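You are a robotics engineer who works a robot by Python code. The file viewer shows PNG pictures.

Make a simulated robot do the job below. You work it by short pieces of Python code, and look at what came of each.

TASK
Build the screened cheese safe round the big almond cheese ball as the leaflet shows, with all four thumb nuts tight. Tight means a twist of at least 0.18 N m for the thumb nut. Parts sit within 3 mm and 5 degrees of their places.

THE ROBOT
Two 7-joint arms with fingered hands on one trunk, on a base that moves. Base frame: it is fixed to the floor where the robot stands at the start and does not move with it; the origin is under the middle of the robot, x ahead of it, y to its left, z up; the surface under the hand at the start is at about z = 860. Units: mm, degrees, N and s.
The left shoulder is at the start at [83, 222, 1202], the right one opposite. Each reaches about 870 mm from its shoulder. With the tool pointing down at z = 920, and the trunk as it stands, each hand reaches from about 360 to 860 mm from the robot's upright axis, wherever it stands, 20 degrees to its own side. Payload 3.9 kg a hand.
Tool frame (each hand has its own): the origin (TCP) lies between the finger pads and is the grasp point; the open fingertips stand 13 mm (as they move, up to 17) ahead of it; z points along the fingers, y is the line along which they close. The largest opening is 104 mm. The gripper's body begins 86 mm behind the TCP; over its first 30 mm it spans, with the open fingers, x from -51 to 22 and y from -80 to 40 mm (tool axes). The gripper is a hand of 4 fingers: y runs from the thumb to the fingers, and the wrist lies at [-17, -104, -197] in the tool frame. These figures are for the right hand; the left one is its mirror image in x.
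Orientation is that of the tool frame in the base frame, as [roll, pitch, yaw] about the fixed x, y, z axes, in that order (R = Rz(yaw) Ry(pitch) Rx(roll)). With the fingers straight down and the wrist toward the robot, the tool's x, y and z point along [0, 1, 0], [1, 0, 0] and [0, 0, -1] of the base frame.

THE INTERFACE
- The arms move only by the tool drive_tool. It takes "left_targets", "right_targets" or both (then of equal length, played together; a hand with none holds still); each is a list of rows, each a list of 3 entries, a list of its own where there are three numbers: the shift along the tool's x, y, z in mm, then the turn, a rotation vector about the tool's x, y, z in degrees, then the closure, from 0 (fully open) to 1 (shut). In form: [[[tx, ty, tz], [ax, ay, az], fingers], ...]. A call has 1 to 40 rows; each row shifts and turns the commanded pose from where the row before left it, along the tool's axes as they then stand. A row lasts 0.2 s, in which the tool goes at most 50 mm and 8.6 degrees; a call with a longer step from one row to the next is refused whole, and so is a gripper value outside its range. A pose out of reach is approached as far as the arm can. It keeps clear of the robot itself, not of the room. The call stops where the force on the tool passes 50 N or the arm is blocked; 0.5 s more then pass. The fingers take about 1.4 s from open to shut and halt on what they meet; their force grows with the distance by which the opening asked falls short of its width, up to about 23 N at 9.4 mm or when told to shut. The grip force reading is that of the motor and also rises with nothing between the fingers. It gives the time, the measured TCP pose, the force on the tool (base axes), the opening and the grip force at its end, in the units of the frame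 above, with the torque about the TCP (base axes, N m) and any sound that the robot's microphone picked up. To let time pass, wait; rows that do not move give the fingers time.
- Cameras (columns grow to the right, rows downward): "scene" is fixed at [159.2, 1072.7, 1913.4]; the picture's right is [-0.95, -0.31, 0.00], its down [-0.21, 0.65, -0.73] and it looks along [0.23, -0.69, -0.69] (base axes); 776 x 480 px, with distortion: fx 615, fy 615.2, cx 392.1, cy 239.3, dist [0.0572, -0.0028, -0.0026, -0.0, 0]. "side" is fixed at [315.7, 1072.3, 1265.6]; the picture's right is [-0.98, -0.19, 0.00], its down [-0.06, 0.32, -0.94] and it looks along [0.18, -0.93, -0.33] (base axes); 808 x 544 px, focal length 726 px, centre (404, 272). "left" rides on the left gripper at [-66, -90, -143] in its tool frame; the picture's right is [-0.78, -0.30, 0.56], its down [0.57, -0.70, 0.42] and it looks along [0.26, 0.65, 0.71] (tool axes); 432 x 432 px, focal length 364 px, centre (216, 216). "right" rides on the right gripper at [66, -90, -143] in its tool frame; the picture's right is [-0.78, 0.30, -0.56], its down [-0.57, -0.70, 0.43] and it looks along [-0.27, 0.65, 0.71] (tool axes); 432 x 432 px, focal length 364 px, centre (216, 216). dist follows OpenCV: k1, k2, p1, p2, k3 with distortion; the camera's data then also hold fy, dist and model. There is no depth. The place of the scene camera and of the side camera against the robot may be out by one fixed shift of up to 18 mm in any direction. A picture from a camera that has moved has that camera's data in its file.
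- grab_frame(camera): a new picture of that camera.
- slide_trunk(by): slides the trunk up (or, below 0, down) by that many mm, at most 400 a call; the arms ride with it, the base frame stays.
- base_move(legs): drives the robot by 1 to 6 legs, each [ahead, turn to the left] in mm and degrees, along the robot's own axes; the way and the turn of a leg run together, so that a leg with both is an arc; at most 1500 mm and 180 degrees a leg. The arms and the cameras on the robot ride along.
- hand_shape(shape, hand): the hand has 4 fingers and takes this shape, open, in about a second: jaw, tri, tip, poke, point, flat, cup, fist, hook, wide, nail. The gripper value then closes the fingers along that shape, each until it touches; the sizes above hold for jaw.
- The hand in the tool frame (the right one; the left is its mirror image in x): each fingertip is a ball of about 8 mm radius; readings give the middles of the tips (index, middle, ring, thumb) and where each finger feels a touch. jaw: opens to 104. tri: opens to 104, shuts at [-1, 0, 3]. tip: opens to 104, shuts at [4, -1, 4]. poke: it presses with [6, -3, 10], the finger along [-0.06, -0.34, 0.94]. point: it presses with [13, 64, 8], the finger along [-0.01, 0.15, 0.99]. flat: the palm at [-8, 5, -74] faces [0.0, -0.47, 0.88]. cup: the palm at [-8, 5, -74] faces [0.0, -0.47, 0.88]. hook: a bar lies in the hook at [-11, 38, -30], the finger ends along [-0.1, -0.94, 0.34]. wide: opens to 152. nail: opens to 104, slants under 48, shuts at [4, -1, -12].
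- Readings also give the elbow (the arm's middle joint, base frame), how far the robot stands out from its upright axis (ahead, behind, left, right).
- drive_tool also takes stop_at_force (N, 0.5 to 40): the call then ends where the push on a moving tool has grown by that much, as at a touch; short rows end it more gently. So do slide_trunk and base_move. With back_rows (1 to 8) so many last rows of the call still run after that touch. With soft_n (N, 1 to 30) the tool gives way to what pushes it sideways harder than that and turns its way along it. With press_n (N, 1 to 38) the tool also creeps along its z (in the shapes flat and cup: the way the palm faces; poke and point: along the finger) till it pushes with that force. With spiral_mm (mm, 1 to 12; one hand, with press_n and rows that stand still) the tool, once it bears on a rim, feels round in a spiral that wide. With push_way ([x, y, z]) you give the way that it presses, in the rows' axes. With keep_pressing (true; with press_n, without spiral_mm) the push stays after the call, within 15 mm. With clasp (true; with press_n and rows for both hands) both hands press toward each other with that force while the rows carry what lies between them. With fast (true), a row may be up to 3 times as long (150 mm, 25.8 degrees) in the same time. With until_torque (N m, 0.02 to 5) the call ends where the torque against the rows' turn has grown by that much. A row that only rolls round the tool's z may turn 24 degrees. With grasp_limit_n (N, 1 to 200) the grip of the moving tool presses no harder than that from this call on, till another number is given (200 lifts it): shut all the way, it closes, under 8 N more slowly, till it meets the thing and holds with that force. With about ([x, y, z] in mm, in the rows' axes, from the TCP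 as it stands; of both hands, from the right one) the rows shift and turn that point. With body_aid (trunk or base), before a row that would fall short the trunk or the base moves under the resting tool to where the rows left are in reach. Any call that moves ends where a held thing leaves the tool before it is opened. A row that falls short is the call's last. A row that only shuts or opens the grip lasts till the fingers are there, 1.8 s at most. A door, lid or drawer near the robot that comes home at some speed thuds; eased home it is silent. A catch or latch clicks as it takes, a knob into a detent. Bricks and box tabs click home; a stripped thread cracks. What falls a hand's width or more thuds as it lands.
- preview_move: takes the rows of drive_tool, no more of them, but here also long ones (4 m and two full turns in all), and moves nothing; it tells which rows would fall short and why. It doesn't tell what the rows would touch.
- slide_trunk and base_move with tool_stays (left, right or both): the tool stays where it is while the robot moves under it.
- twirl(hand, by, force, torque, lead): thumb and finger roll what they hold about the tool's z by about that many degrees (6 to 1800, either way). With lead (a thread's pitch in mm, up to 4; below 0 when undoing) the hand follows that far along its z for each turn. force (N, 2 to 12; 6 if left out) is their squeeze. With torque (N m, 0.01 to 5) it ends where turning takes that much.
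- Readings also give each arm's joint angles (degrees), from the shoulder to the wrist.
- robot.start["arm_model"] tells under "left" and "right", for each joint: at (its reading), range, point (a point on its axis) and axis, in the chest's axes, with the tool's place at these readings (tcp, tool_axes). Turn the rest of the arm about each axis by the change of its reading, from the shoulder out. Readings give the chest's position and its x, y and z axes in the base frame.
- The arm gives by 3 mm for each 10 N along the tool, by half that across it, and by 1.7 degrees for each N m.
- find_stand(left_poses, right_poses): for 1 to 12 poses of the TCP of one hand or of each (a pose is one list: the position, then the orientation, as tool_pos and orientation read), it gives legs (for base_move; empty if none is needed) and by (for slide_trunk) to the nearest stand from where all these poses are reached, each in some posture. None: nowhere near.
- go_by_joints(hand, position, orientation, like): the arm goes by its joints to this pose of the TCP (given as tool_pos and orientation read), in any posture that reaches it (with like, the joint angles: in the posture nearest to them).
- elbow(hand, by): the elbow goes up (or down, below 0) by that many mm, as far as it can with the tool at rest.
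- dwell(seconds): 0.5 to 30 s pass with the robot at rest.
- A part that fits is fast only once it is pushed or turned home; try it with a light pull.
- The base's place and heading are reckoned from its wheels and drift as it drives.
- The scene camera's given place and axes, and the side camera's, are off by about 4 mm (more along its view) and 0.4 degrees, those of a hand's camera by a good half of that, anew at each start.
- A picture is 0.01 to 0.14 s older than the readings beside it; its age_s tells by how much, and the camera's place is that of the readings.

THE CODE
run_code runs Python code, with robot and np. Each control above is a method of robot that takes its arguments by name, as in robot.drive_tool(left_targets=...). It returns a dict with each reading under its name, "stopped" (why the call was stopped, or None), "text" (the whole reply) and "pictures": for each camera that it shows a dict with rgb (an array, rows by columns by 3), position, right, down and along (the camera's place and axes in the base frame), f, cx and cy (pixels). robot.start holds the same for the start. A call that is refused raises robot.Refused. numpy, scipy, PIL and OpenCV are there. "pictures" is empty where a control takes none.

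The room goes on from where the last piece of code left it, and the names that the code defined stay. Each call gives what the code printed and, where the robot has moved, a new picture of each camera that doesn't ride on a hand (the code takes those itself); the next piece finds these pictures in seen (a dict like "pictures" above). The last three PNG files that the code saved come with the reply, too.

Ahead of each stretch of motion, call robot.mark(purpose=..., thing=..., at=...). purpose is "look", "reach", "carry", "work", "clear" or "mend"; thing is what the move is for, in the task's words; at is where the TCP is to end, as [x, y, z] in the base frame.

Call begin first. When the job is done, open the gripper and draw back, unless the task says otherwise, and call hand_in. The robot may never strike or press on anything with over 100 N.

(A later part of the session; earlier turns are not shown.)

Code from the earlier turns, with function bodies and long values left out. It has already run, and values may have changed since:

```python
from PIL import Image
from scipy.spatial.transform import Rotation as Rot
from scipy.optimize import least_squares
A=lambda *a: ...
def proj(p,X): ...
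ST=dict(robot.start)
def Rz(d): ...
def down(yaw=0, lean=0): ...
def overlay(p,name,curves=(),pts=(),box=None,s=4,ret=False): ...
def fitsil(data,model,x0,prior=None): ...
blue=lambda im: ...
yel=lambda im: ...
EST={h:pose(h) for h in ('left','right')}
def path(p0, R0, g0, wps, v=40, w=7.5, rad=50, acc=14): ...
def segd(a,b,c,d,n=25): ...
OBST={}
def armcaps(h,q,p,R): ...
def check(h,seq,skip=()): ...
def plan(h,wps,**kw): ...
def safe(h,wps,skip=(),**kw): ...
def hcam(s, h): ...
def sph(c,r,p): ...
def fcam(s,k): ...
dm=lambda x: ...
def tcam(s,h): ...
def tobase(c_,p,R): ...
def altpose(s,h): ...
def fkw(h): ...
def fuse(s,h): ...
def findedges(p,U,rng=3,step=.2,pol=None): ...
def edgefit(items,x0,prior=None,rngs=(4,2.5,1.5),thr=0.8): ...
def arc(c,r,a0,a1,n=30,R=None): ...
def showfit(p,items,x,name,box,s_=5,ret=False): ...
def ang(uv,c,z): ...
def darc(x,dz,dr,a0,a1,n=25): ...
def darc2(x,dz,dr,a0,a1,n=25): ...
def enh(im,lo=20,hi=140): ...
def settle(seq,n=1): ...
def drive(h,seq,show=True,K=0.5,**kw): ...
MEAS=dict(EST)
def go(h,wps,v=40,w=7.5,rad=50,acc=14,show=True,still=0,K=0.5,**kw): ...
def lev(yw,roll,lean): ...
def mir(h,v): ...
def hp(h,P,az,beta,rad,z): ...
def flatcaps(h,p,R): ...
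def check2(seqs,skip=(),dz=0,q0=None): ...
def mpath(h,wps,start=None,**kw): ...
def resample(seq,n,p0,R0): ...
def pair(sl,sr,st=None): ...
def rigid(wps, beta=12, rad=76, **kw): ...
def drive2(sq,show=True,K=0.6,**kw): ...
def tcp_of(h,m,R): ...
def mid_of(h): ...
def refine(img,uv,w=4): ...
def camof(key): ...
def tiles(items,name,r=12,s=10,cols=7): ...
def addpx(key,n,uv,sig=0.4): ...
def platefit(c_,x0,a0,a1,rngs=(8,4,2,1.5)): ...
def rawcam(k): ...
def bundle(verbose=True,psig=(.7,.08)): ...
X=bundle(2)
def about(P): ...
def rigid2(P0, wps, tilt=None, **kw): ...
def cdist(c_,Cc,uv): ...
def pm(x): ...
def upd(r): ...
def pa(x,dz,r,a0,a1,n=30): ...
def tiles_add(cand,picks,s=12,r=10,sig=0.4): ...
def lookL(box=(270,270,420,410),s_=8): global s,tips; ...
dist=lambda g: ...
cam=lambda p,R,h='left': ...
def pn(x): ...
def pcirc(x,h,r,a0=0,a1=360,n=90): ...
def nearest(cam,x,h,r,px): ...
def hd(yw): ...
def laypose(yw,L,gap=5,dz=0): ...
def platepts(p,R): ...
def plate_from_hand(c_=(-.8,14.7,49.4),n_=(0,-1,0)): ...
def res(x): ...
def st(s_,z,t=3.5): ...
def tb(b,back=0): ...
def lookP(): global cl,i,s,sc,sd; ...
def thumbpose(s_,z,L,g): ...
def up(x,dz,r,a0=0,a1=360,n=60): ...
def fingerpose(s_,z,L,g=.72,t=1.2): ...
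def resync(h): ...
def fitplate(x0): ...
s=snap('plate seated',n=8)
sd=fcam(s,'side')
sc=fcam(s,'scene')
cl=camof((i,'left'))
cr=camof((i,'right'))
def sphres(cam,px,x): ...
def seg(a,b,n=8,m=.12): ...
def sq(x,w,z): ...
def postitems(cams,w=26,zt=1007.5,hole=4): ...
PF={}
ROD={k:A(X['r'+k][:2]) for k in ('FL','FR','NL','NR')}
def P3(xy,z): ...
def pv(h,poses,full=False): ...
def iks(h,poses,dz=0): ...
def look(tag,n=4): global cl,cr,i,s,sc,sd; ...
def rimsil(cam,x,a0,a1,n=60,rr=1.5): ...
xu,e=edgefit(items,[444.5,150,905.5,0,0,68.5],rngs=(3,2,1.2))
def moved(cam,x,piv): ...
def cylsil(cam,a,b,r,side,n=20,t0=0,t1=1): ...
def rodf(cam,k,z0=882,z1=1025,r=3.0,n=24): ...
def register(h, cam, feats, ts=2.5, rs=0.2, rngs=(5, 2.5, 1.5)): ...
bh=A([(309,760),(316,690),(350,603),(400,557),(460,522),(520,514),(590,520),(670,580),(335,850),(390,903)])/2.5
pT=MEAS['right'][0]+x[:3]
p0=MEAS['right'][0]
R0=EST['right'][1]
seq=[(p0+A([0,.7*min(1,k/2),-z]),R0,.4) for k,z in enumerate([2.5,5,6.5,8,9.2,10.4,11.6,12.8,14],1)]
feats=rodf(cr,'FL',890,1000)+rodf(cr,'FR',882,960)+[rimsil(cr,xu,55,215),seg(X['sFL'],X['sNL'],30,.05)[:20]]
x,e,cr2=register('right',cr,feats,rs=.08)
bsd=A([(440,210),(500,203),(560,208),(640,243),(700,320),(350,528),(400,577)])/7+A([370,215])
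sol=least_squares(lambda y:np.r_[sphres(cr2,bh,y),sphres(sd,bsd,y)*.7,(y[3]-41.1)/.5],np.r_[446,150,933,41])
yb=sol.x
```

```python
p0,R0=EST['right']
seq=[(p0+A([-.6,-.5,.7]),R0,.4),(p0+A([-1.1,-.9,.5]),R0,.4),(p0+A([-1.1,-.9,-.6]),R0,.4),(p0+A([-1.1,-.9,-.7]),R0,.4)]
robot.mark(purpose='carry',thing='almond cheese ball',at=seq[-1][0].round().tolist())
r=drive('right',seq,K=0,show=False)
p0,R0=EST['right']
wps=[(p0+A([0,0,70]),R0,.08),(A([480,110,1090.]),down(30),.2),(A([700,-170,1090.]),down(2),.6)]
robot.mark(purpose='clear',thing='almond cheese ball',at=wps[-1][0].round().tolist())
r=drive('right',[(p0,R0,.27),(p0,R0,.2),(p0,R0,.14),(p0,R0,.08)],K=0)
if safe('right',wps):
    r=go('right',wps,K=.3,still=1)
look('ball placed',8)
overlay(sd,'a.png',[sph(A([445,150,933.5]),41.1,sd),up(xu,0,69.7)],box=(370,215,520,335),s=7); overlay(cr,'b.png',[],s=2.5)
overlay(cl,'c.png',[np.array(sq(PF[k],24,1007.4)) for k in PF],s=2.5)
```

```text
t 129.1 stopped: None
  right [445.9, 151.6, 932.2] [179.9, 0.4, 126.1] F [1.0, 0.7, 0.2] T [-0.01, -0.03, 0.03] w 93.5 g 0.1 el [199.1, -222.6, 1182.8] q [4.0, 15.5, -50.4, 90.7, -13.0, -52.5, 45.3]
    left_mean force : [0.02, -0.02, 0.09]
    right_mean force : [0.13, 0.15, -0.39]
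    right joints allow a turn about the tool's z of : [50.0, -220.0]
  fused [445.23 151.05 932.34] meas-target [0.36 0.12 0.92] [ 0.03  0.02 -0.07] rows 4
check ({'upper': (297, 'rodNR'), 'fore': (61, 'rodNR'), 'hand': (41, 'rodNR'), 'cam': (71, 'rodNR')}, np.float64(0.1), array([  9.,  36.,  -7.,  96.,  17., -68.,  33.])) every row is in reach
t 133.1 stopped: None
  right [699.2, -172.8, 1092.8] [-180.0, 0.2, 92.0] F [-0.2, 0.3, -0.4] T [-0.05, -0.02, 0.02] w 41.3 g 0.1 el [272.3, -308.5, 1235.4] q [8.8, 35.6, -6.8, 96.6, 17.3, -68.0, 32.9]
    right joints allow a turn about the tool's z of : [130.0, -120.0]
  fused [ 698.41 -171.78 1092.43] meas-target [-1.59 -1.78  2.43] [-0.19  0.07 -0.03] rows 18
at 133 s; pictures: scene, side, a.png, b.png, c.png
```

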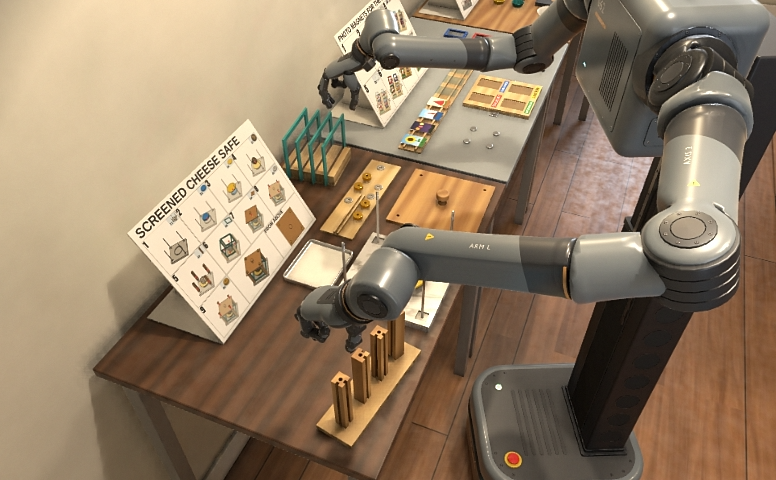

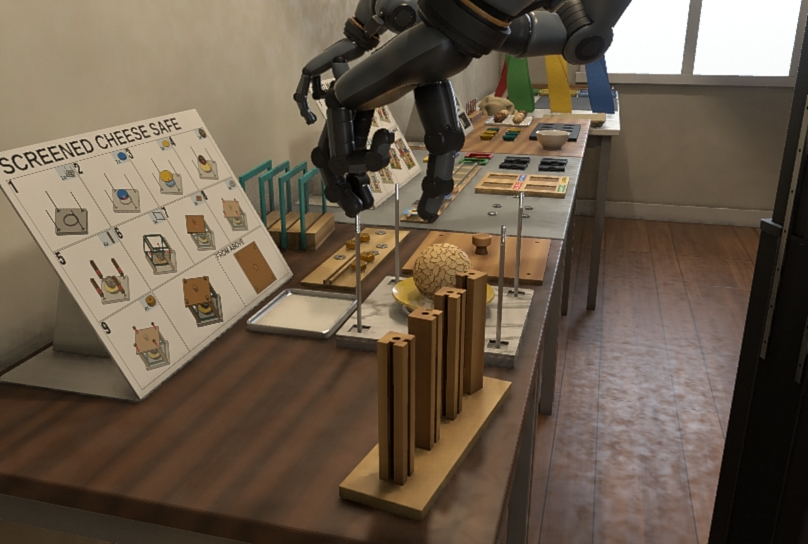

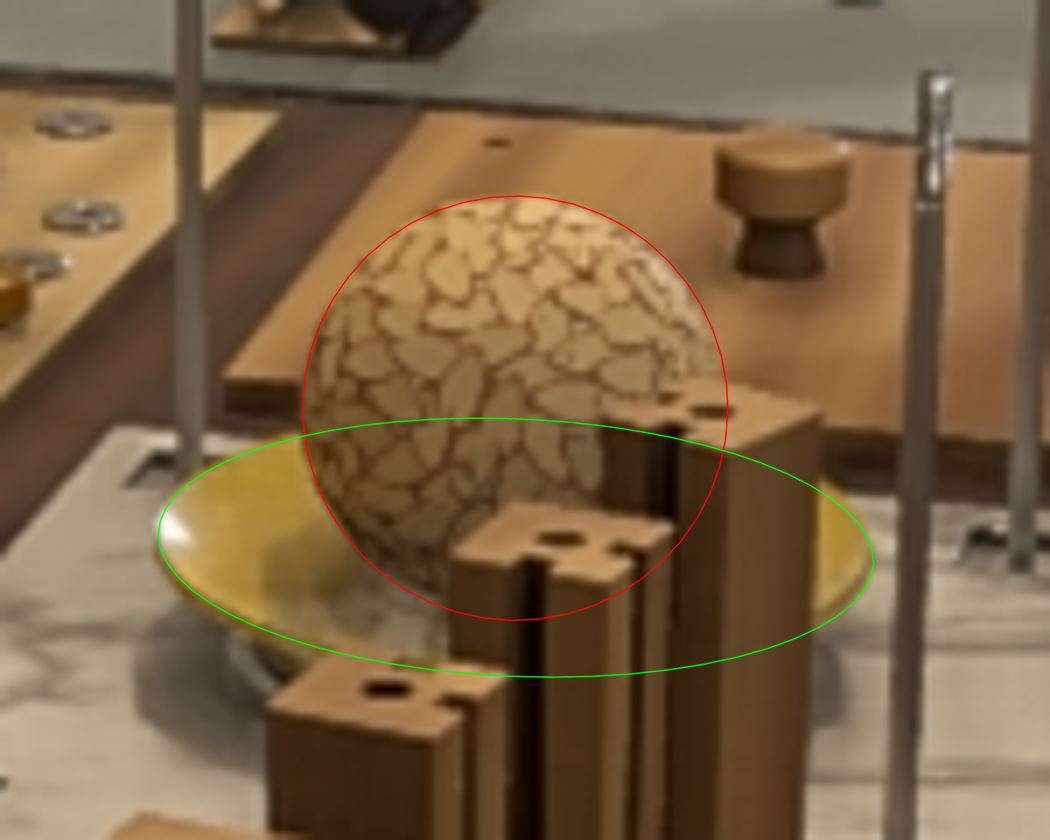

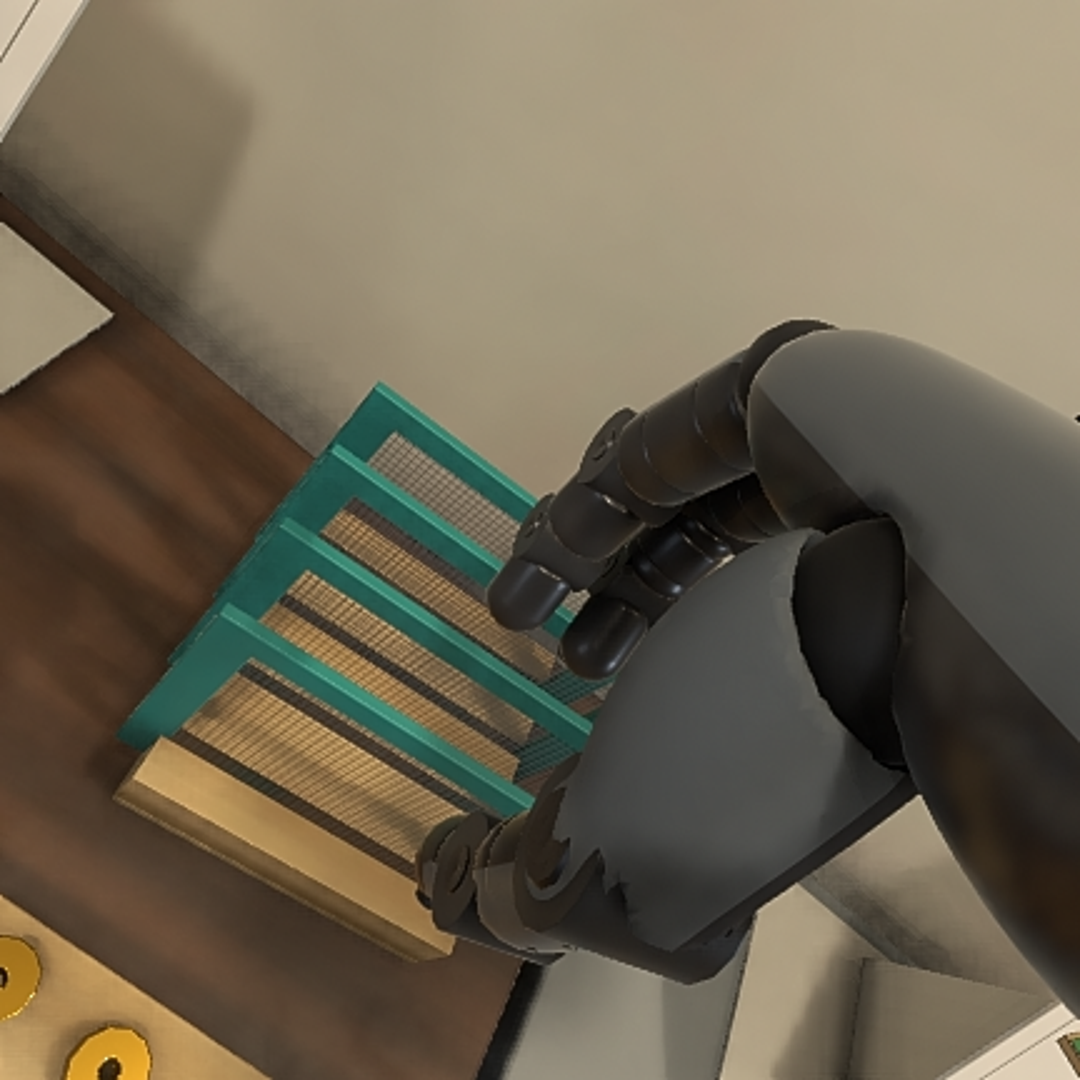

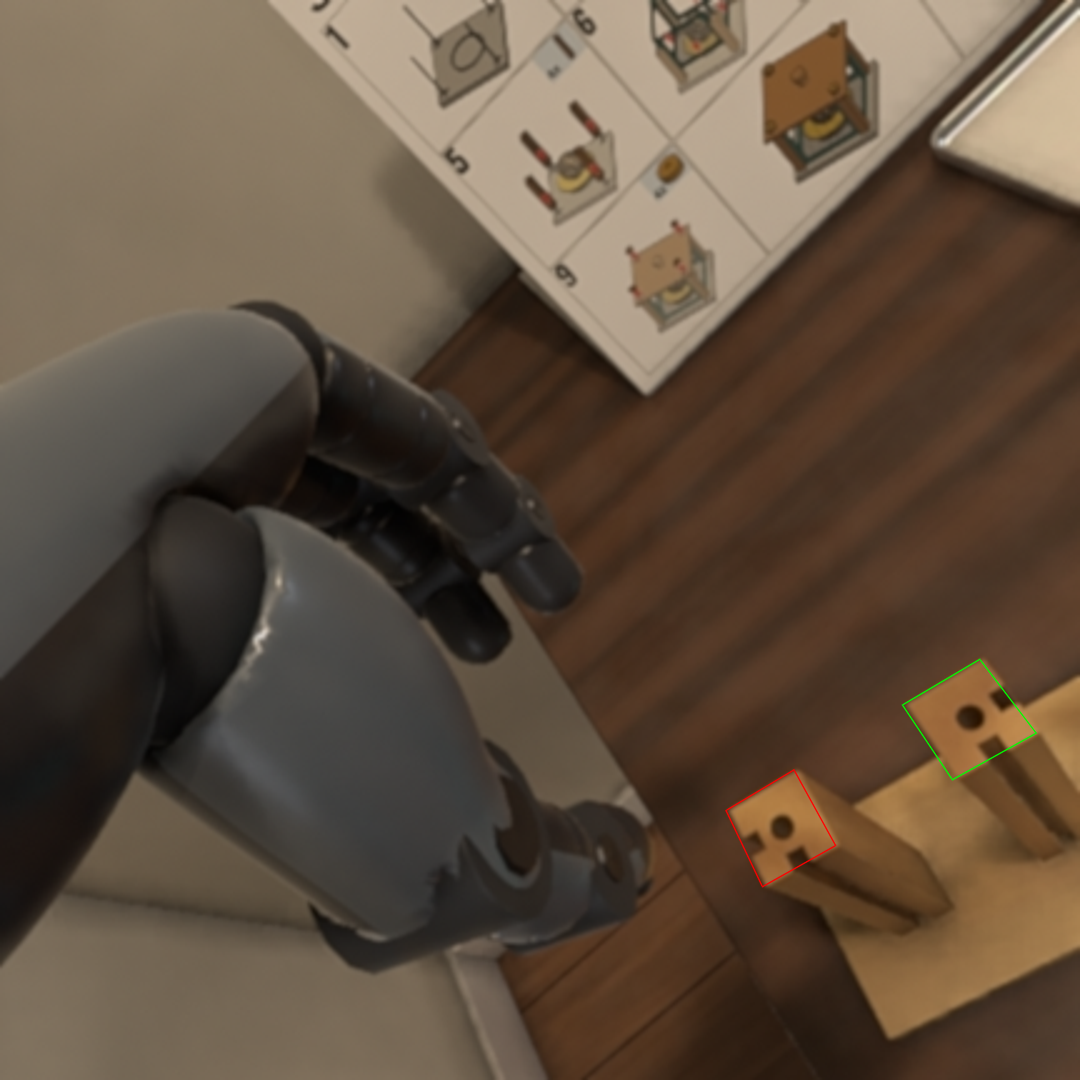

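```python
OBST['ball']=(A([445,150,933.5]),A([445,150,933.6]),42)
def toptest(cam,x0,zt=1007.4,w=24.2,ts=3):
    it=postitems((cam,))
    it=[(c_,(lambda f:lambda y:f(np.r_[y[:3],w,y[3],3.3]))(f)) for c_,f in it]
    return edgefit(it,[x0[0],x0[1],x0[2],zt],prior=lambda y:A([(y[3]-zt)/.7]),rngs=(3,2,1.2))
y1,e=toptest(cl,PF['p1']); print(y1,e,edgefit.sd)
Rg=down(-14.3)
tgt=P3(y1,985)-Rg.apply([.6,0,0])
robot.mark(purpose='reach',thing='post',at=tgt.round().tolist())
r=go('left',[(tgt+A([0,0,50]),Rg,.58),(tgt,Rg,.62)],v=32,acc=10,rad=10,still=1,K=0)
look('at p1'); p,R=MEAS['left']; print(ST['left_fingertips'])
def postwire(x,zt=1007.4,L=136.5,w=24.2):
    t_=sq(x,w,zt); b_=sq(x,w,zt-L); return [np.array(t_),np.array(b_)]+[np.array([a,b]) for a,b in zip(t_,b_)]
overlay(cl,'b.png',postwire(y1),box=(150,180,400,432),s=4)
tp=p+R.apply(s['tipsL']); overlay(sd,'a.png',postwire(PF['p1'])[:1]+[sph(t,7,sd) for t in tp[[0,1,3]]],box=(320,290,470,410),s=7)
```

```text
[ 431.4  526.1  -14.4 1007.4] 0.045307494466832174 [0.2 0.1 0.5 0.3]
t 135.2 stopped: None
  left [432.5, 525.8, 986.6] [180.0, -0.3, 75.8] F [0.1, 0.4, 0.5] T [0.0, 0.03, -0.01] w 40.3 g 0.1 el [36.5, 505.6, 1357.1] q [32.0, 63.7, -58.8, 83.2, 82.9, -26.9, -18.5]
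    left joints allow a turn about the tool's z of : [0.0, 0.0]
  fused [432.55 525.19 985.75] meas-target [ 1.34 -0.29  0.75] [ 0.3  -0.14  0.12] rows 9
[[-9.3, 27.7, 4.3], [11.1, 28.3, 3.9], [29.9, -7.1, -53.8], [0.6, -28.5, 3.0]]
at 135 s; pictures: scene, side, b.png, a.png
```

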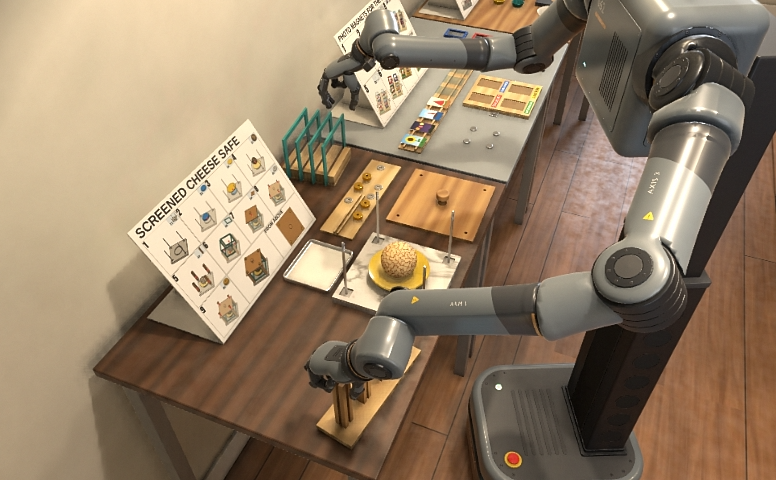

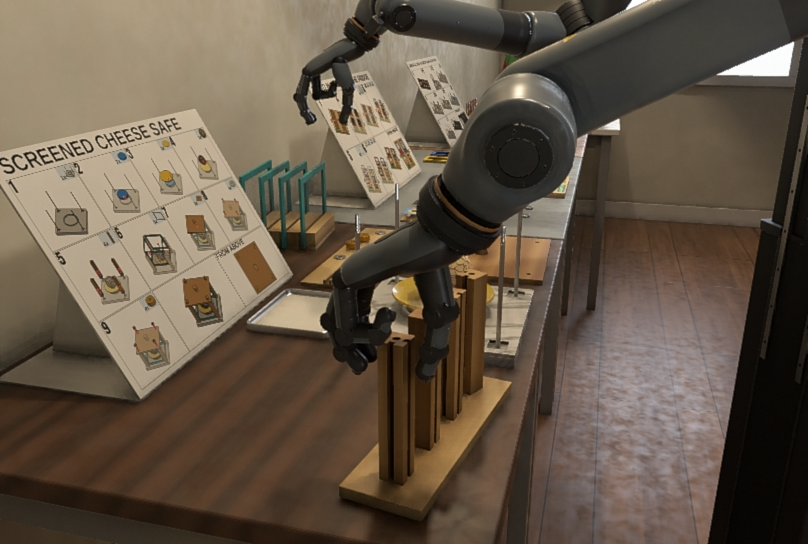

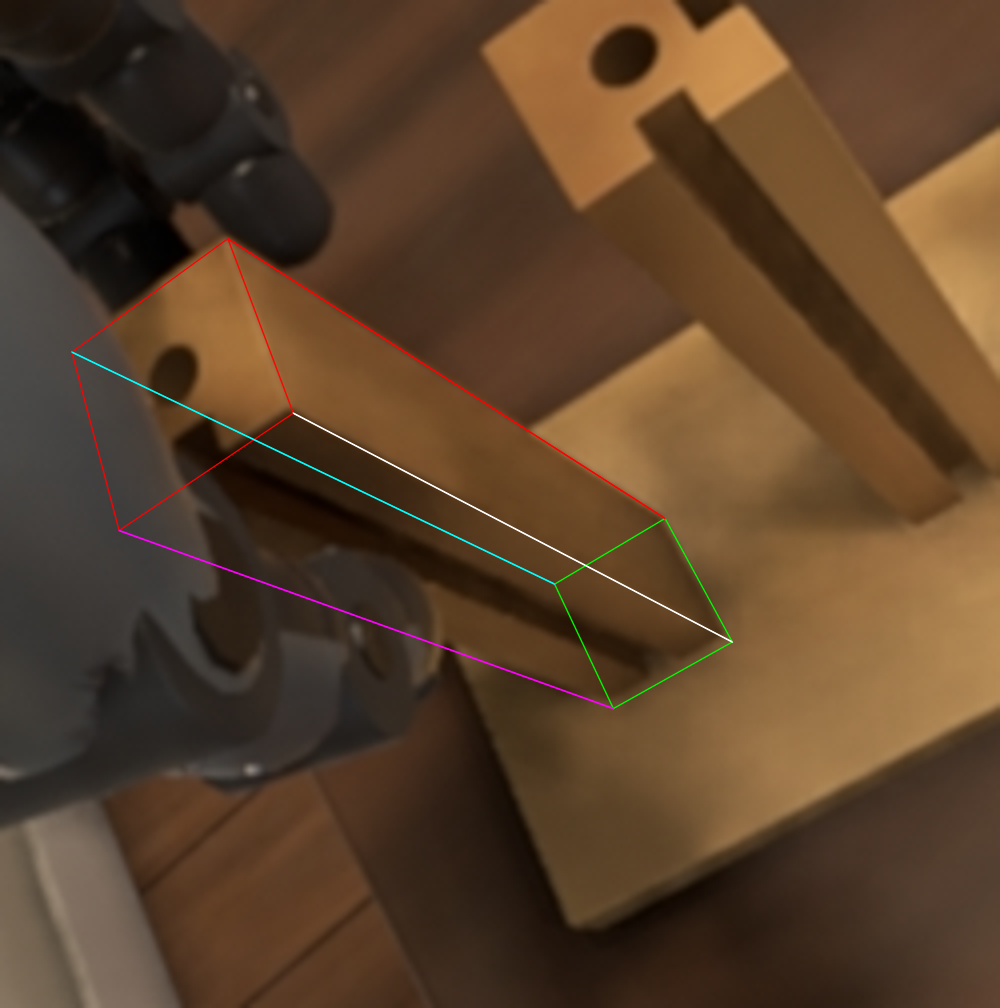

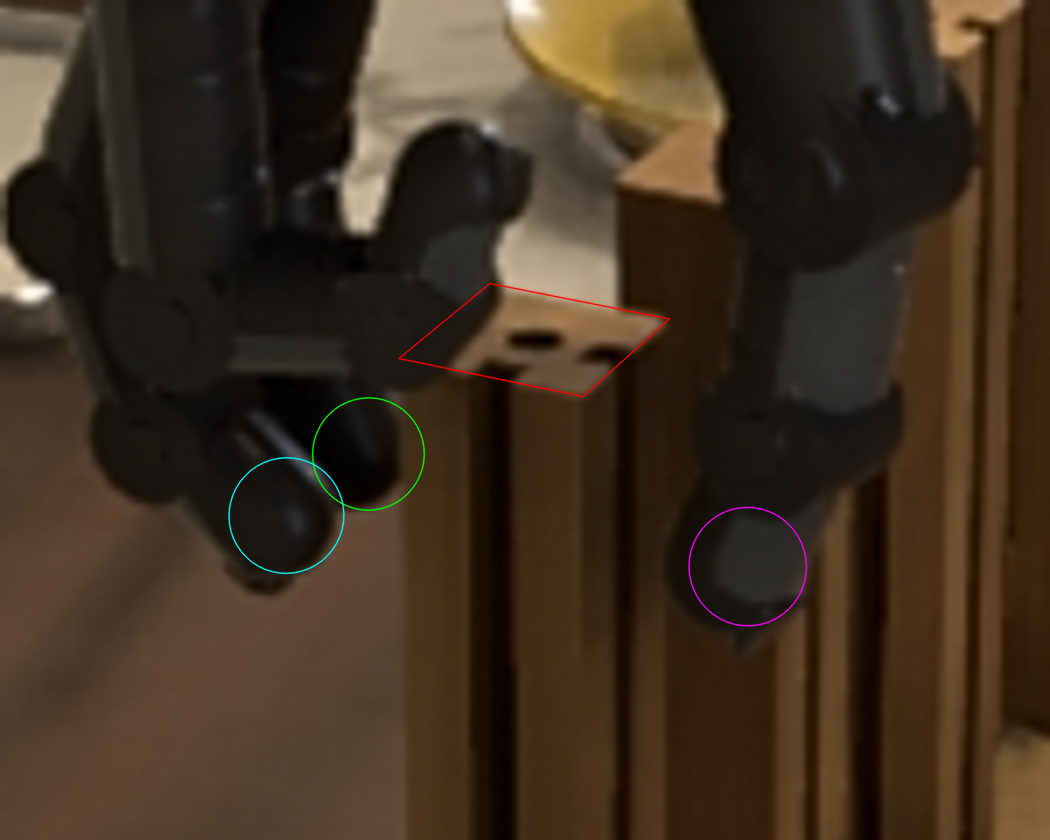

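```python
p0,R0=EST['left']; p1=p0+R0.apply([0,-1.2,0])
r=drive('left',[(p1,R0,.69),(p1,R0,.75),(p1,R0,.79),(p1,R0,.86),(p1,R0,1),(p1,R0,1)],K=0,grasp_limit_n=20); print(ST['left_fingertips'])
look('p1 held'); overlay(cl,'b.png',postwire(y1),box=(150,180,400,432),s=4)
```

```text
t 137.2 stopped: None
  left [431.7, 525.1, 985.8] [179.9, -0.3, 75.8] F [-0.3, 0.2, 0.5] T [0.0, -0.03, -0.02] w 20.1 g 19.8 el [32.8, 506.6, 1355.4] q [31.8, 63.9, -58.8, 83.3, 83.0, -26.7, -18.7]
    left_mean force : [0.29, -0.13, -0.22]
    left_touch : [[-7.9, 10.7, 2.5], [11.1, 10.6, 2.8], None, [0.1, -12.7, -0.4]]
    right_mean force : [0.13, 0.18, 0.16]
    left joints allow a turn about the tool's z of : [0.0, 0.0]
  fused [431.   525.3  986.02] meas-target [ 0.95 -0.48  1.02] [ 0.28 -0.23  0.14] rows 6
[[-8.2, 15.8, 3.3], [11.4, 15.2, 2.4], [29.8, -6.9, -61.9], [0.1, -14.7, 1.5]]
at 137 s; pictures: scene, side, b.png
```

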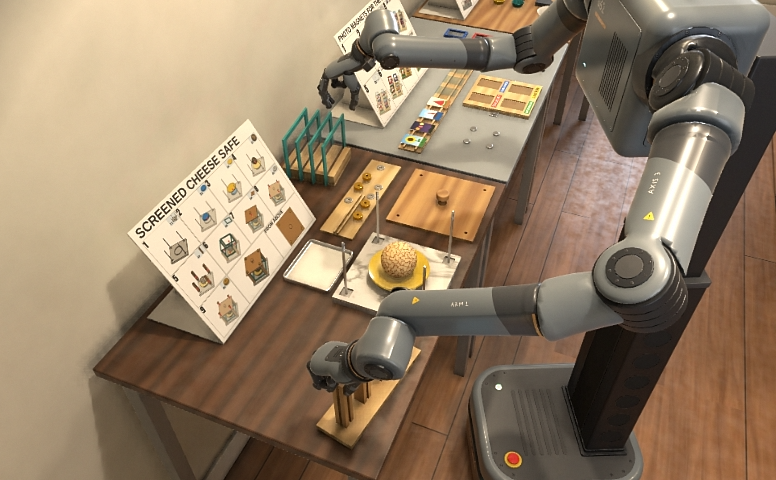

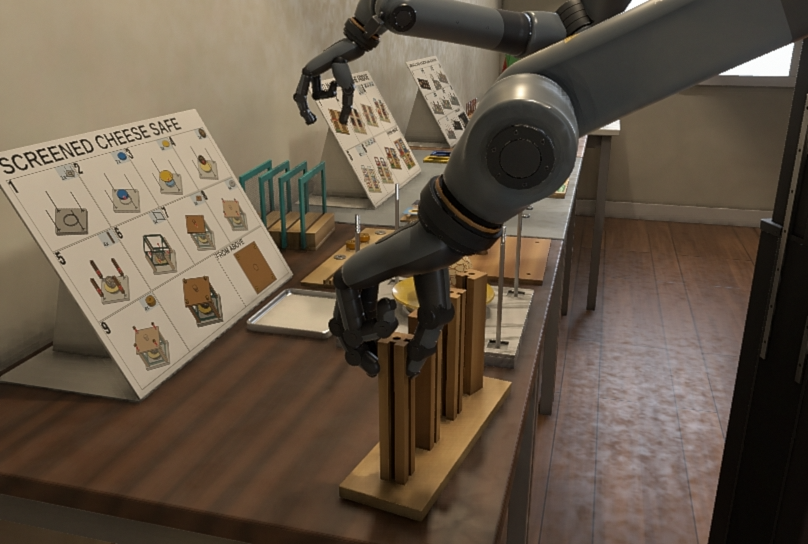

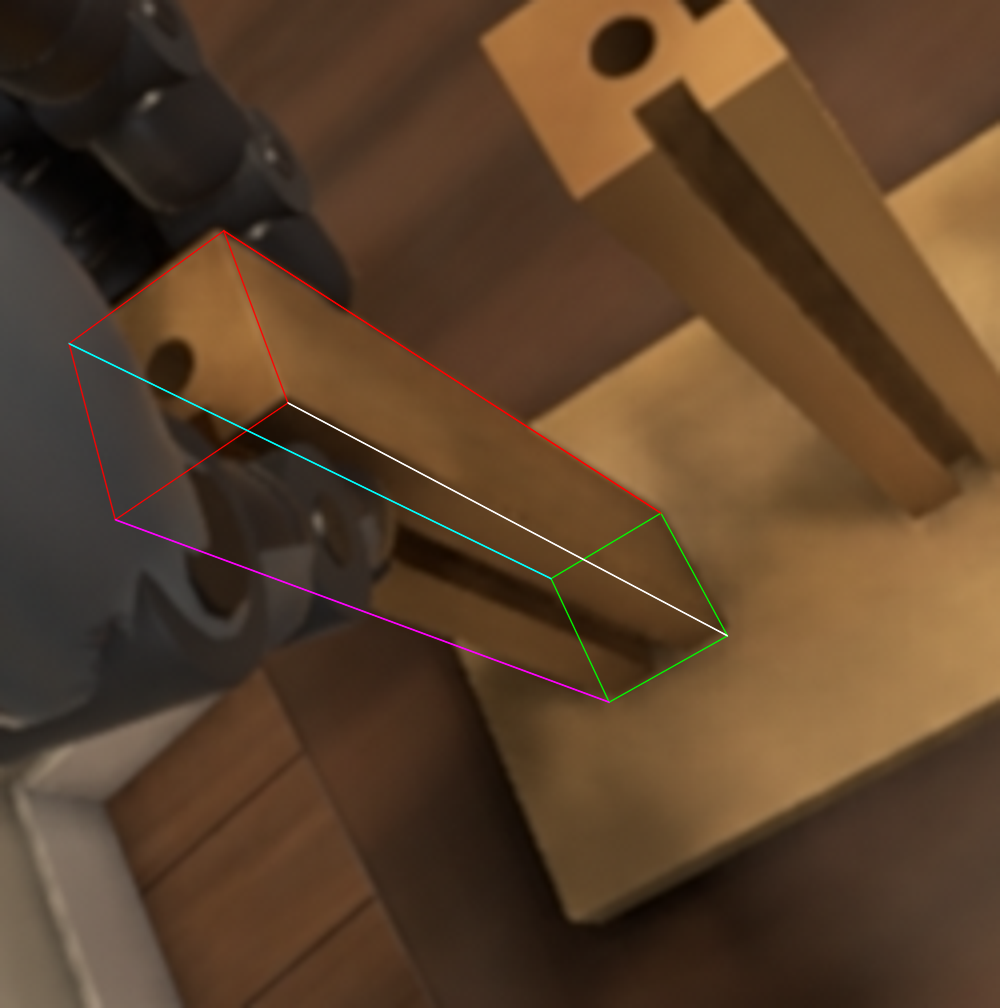

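```python
p0,R0=EST['left']; pt=MEAS['left'][1].inv().apply(P3(y1,871)-MEAS['left'][0]); print('post bottom in tool',pt)
Rf=Rz(10.3)*R0; tg=P3(ROD['FR'],1031.8+12)-Rf.apply(pt)
wps=[(p0+A([0,0,45]),R0,1),(A([495,470,1160.]),Rz(3)*R0,1),(tg+A([0,30,40]),Rf,1),(tg+A([0,0,22]),Rf,1),(tg,Rf,1)]
if safe('left',wps,skip=('post1',),v=36,acc=10,rad=45):
    robot.mark(purpose='carry',thing='post',at=P3(ROD['FR'],990).round().tolist())
    r=go('left',wps,v=36,acc=10,rad=45,still=1,K=0)
    look('p1 over FR',8); p,R=MEAS['left']
def wire3(x,L=136.5,w=24.2):
    # x: bottom centre, tilt rx, ry (deg), yaw
    R=Rot.from_rotvec(np.radians([x[3],x[4],0]))*Rz(x[5]); b=[A(x[:3])+R.apply([sx*w/2,sy*w/2,0]) for sx,sy in ((1,1),(-1,1),(-1,-1),(1,-1))]
    return b,[q+R.apply([0,0,L]) for q in b]
def wires(x): b,t=wire3(x); return [np.array(b)]+[np.array([u,v]) for u,v in zip(b,t)]
x0=np.r_[p+R.apply(pt),0,0,-4.1]
def showp(x,k,cl_=None,sd_=None,sc_=None):
    cl_,sd_,sc_=cl_ or cl,sd_ or sd,sc_ or sc
    overlay(cl_,'b.png',wires(x)+[np.vstack([f,f[::-1]]) for f in rodf(cl_,k,876,1030)],box=(200,220,432,432),s=5)
    o=[]
    for c_,w_,h_,s_ in ((sd_,30,75,7),(sc_,21,52.5,10)):
        u=np.round(np.ravel(proj(c_,P3(ROD[k],1050)))); o.append(overlay(c_,'',wires(x)+[np.vstack([f,f[::-1]]) for f in rodf(c_,k,876,1030)],box=(u[0]-w_,u[1]-int(h_),u[0]+w_,u[1]-int(h_)+2*h_),s=s_,ret=True))
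    Image.fromarray(np.hstack(o)).save('a.png')
showp(x0,'FR')
```

```text
post bottom in tool [  0.2  -0.1 115. ]
check ({'upper': (288, 'rodNL'), 'fore': (166, 'post2'), 'hand': (80, 'post2'), 'cam': (118, 'post2')}, np.float64(0.1), array([ 57.,  22., -73., 103.,  26., -75.,  68.])) every row is in reach
t 142.2 stopped: None
  left [530.7, 52.8, 1156.0] [179.8, -0.1, 86.1] F [0.4, 0.7, 0.1] T [0.01, -0.01, -0.02] w 18.8 g 20.2 el [224.0, 359.9, 1328.7] q [57.3, 21.7, -73.5, 101.9, 25.9, -74.7, 67.7]
    left_touch : [[-8.7, 9.4, 3.6], [11.0, 10.3, 3.7], None, [0.0, -11.9, -0.2]]
    left joints allow a turn about the tool's z of : [140.0, -70.0]
  fused [ 530.72   52.22 1156.59] meas-target [ 1.27 -1.1  -2.23] [ 0.07 -0.23  0.09] rows 23
at 142 s; pictures: scene, side, b.png, a.png
```

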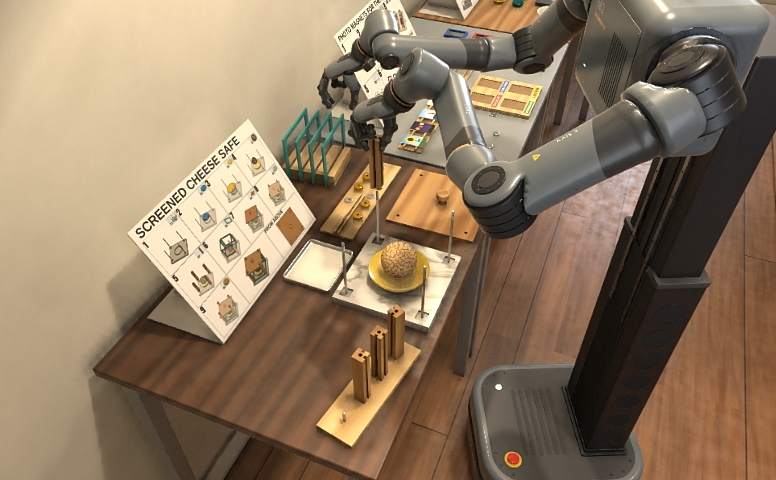

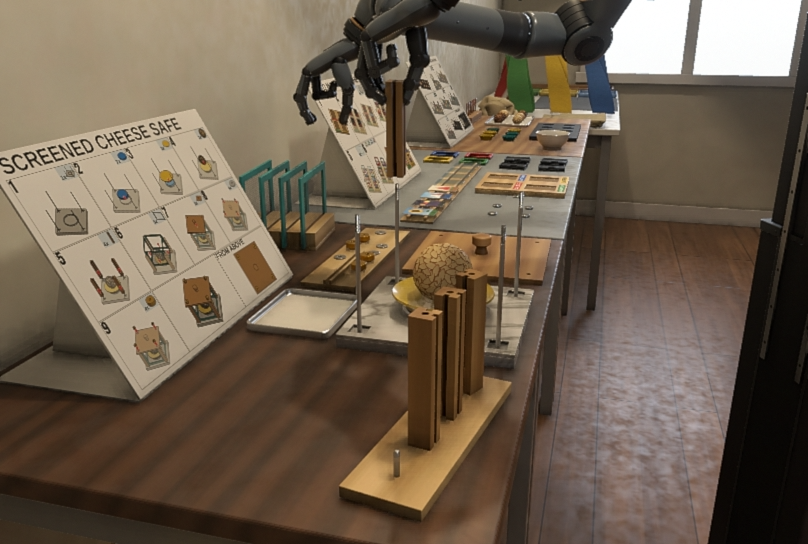

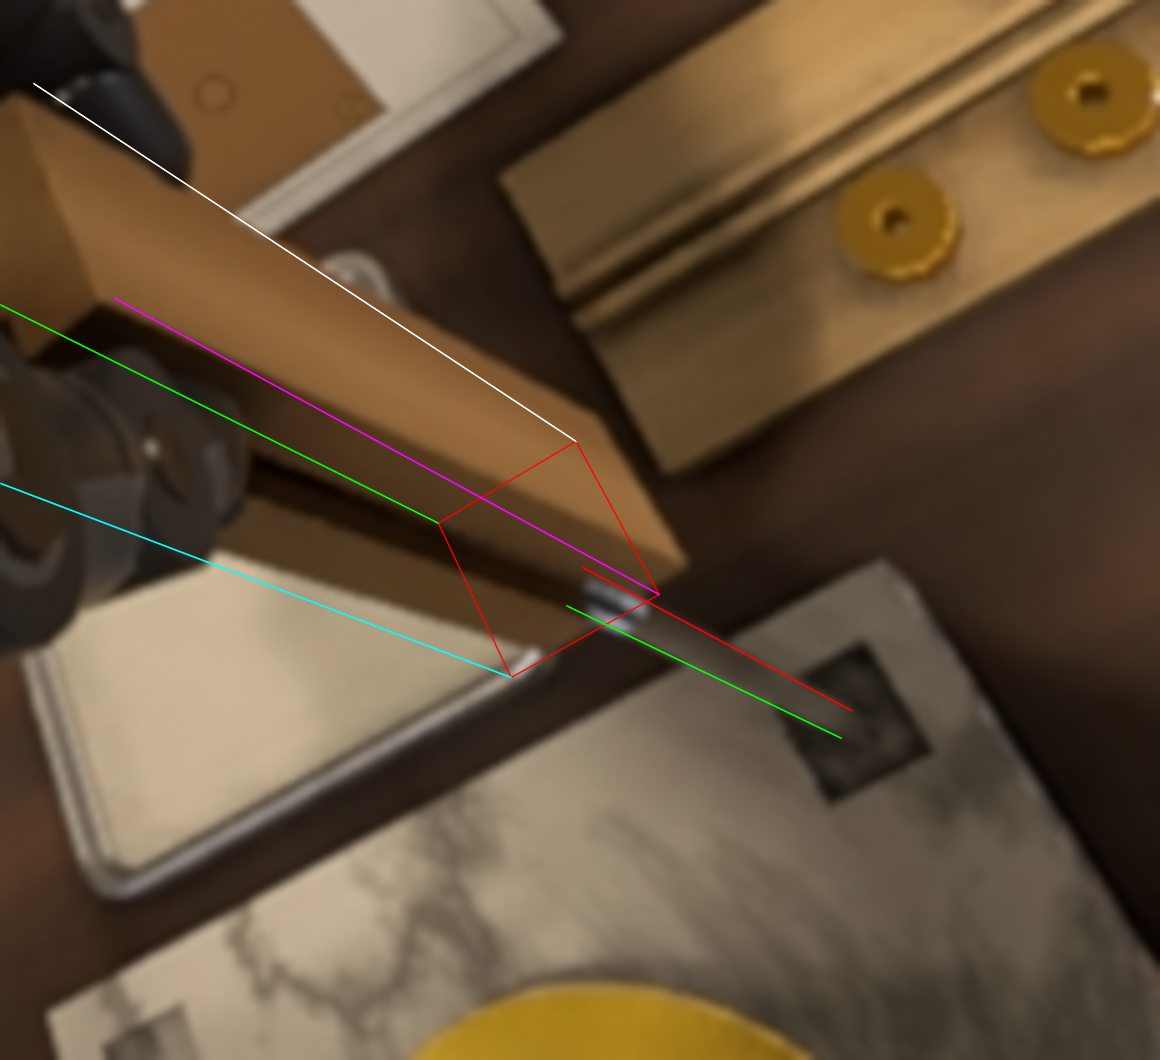

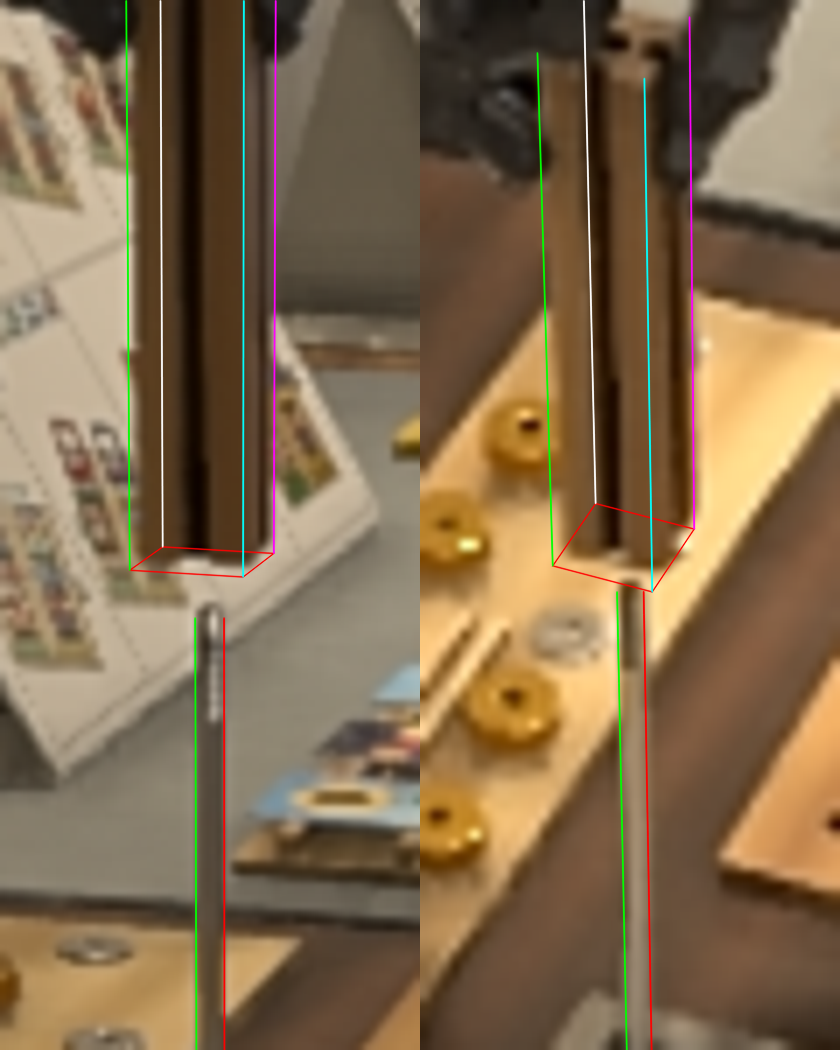

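```python
def regfix(cam,k,z0=895,z1=1005,rng=(2,1.2)):
    # small lateral shift + roll of a camera so that the rod's edges match
    piv=P3(ROD[k],1031.8); v=piv-cam['position']; u=np.cross([0,0,1],v); u/=np.linalg.norm(u); vh=np.cross(u,[0,0,1])
    def full(y): return np.r_[u*y[0],vh*y[1]]
    inv=lambda x,P:piv+Rot.from_rotvec(np.radians(x[3:6])).inv().apply(P-piv-A(x[:3]))
    a=A(X['b'+k]); b=A(X['r'+k]); t0=(z0-a[2])/(b[2]-a[2]); t1=(z1-a[2])/(b[2]-a[2])
    items=[(cam,(lambda sg:lambda y:inv(full(y),cylsil(cam,a,b,y[2],sg,30,t0,t1)))(sg)) for sg in (-1,1)]
    y,e=edgefit(items,[0,0,3],prior=lambda y:A([y[0]/3,y[1]/.25,(y[2]-3)/.5]),rngs=rng)
    return moved(cam,full(y),piv),y,e
def eline(ci,t0,t1,n=20): return lambda x:(lambda b,t:seg(b[ci]+(t[ci]-b[ci])*t0,b[ci]+(t[ci]-b[ci])*t1,n,0))(*wire3(x,x[7],x[6]))
def hline(top,c0,c1,t0,t1,n=6): return lambda x:(lambda q:seg(q[c0]+(q[c1]-q[c0])*t0,q[c0]+(q[c1]-q[c0])*t1,n,0))(wire3(x,x[7],x[6])[top])
def corner_fit(cam_pts,x0):
    def res(x):
        b,t=wire3(x); return np.concatenate([np.ravel(proj(c_,(t if top else b)[ci]))-A(u) for c_,top,ci,u in cam_pts]+[[(x[5]-x0[5])/2]])
    return least_squares(res,x0[:6]).x
def fitpost(k,x0,zr=(884,985),use_scene=True):
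    c1,y1_,e1=regfix(cl,k,*zr,rng=(3,2,1.2)); c2,y2_,e2=regfix(sd,k,*RZ.get(k,(895,1005))); c3,y3_,e3=regfix(sc,k,*RZ.get(k,(895,1005)))
    with np.printoptions(precision=2): print('reg',y1_,y2_,y3_)
    it=[(c1,eline(3,.02,.9,30)),(c1,eline(1,.02,.55,25)),(c1,eline(2,.02,.85,15)),(c1,hline(0,2,3,.1,.9)),(c1,hline(0,1,2,.65,.92,3)),(c1,hline(1,2,3,.1,.9)),
        (c2,eline(0,.03,.7)),(c2,eline(2,.03,.7)),(c2,hline(0,0,1,.05,.33,3)),(c2,hline(0,0,1,.67,.95,3))]
    if use_scene: it+=[(c3,eline(0,.03,.65,12)),(c3,eline(2,.03,.65,12))]
    x,e=edgefit(it,np.r_[x0[:6],24.1,136.5],prior=lambda x:A([(x[6]-24.1)/.3,(x[7]-136.5)/.7]),rngs=(2.5,1.6,1.2))
    with np.printoptions(precision=2): print('post',x,e,'sd',edgefit.sd,'\n bottom - rod top',x[:3]-A(X['r'+k]))
    showp(x,k,c1,c2,c3); return x
RZ={}
o=A([200,220])
xi=corner_fit([(cl,0,3,A([597,413])/5+o),(cl,0,2,A([688,562])/5+o),(cl,0,1,A([545,650])/5+o),(cl,1,3,A([20,92])/5+o),(cl,1,2,A([103,303])/5+o)],x0)
xi[:3]=x0[:3]+A([.5,-5.5,0]); print(xi)
xq1=fitpost('FR',xi)
```

```text
[ 531.6   47.  1041.6   -3.    -0.3   -3. ]
reg [ 0.47 -0.06  2.99] [-0.    0.01  2.91] [ 0.38 -0.01  2.8 ]
post [ 530.97   47.34 1042.5    -3.3     0.27   -2.11   23.76  134.43] 0.1953849109302324 sd [0.22 0.14 0.57 0.2  0.28 0.31 0.08 1.13] 
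 bottom - rod top [ 1.64 -6.16 10.61]
at 142 s; pictures: b.png, a.png
```

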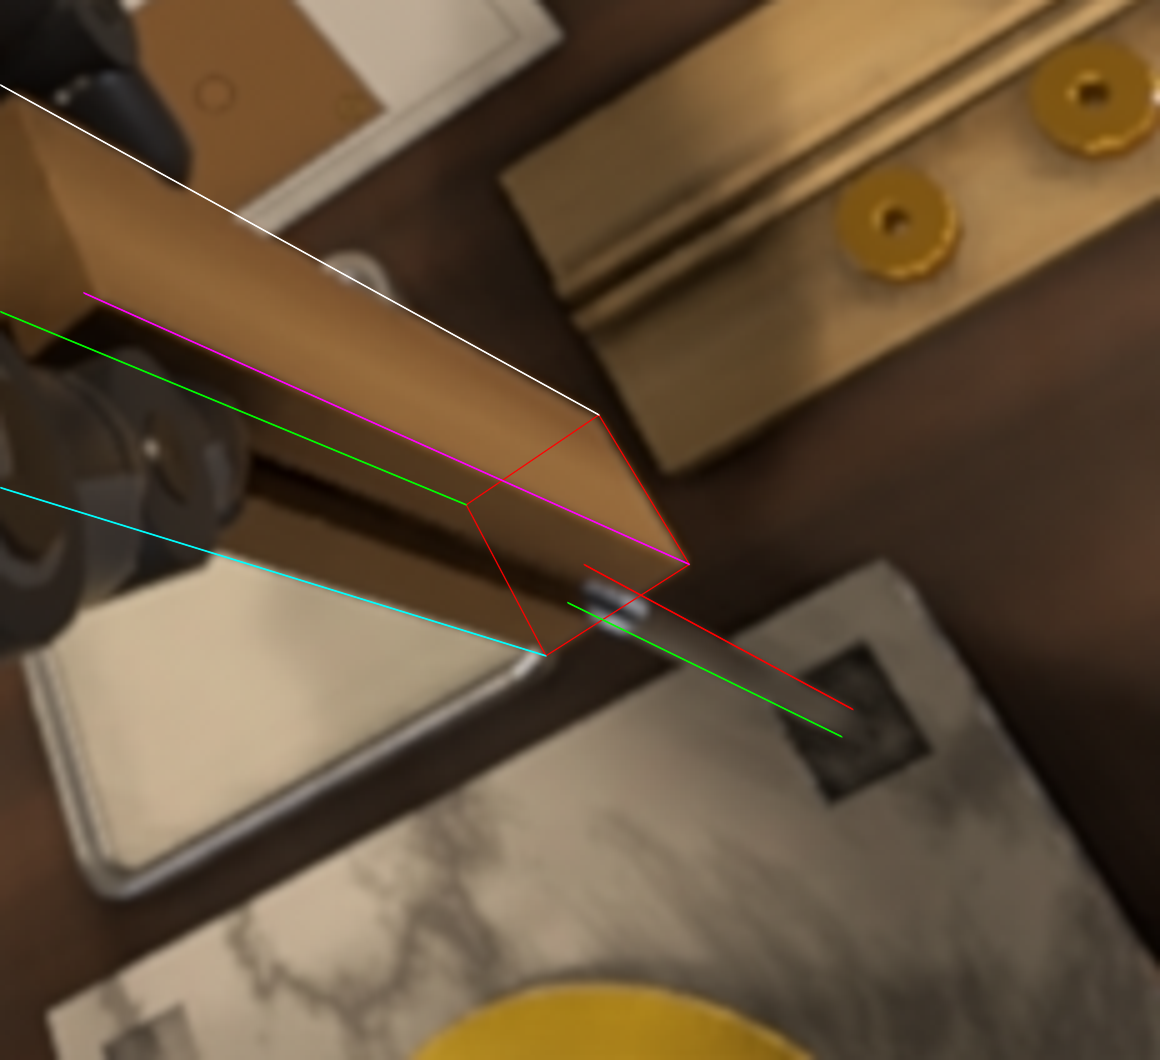

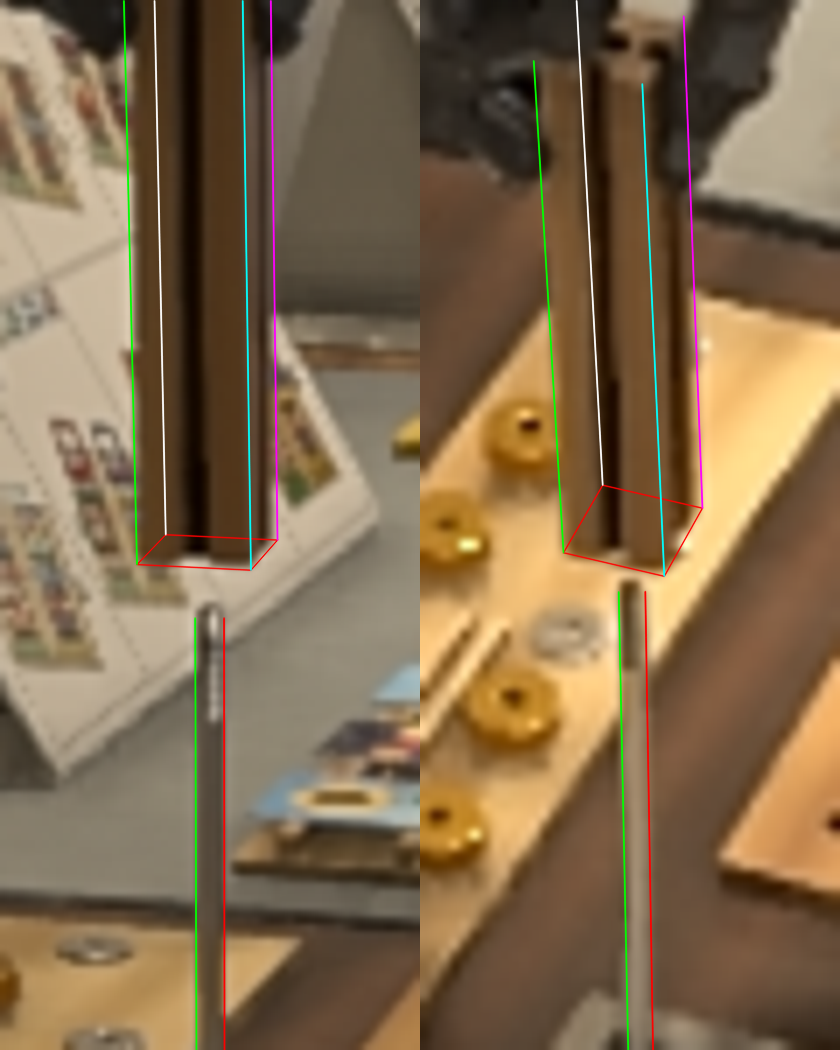

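```python
def corrpost(x,k,gap,yaw=-4.1,h='left',dxy=(0,0)):
    p,R=EST[h]; pm=MEAS[h][0]
    dR=Rz(yaw-x[5])*Rot.from_rotvec(np.radians([x[3],x[4],0])).inv()
    goal=A(X['r'+k])+A([dxy[0],dxy[1],gap]); newp=goal-dR.apply(A(x[:3])-pm)
    return p+(newp-pm),dR*R,np.r_[goal,0,0,yaw]
p1,R1,xe=corrpost(xq1,'FR',4.5)
p0,R0=EST['left']
r=go('left',[(p1+A([0,0,3]),R1,1),(p1,R1,1)],v=3,w=1.5,acc=3,rad=1,still=1,K=0)
look('p1 aim',12)
xq1=fitpost('FR',xe)
def enh(cam,g=.5,k=1.25): q=dict(cam); q['rgb']=np.clip(255*k*(cam['rgb']/255.)**g-40,0,255).astype(np.uint8); return q
overlay(enh(cl),'c.png',[],box=(290,300,400,400),s=10)
```

```text
t 143.5 stopped: None
  left [529.5, 52.4, 1150.4] [180.0, -3.5, 84.1] F [0.1, 0.1, 0.4] T [0.0, -0.02, 0.0] w 18.8 g 19.5 el [225.9, 356.5, 1331.2] q [58.3, 20.9, -75.1, 101.2, 25.4, -75.8, 66.0]
    left_touch : [[-7.7, 10.1, 3.1], [11.2, 9.8, 3.8], None, [0.2, -12.2, -0.5]]
    left joints allow a turn about the tool's z of : [130.0, -70.0]
  fused [ 528.92   52.14 1151.12] meas-target [ 1.71 -0.79 -1.68] [ 0.16 -0.02  0.15] rows 6
reg [0.47 0.06 3.07] [0.   0.   2.92] [ 0.39 -0.01  2.81]
post [ 529.92   54.31 1035.18    0.3     0.03   -3.66   23.77  136.03] 0.21062209010558164 sd [0.22 0.15 0.5  0.14 0.22 0.29 0.08 0.85] 
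 bottom - rod top [0.6  0.82 3.29]
at 144 s; pictures: scene, side, b.png, a.png, c.png
```

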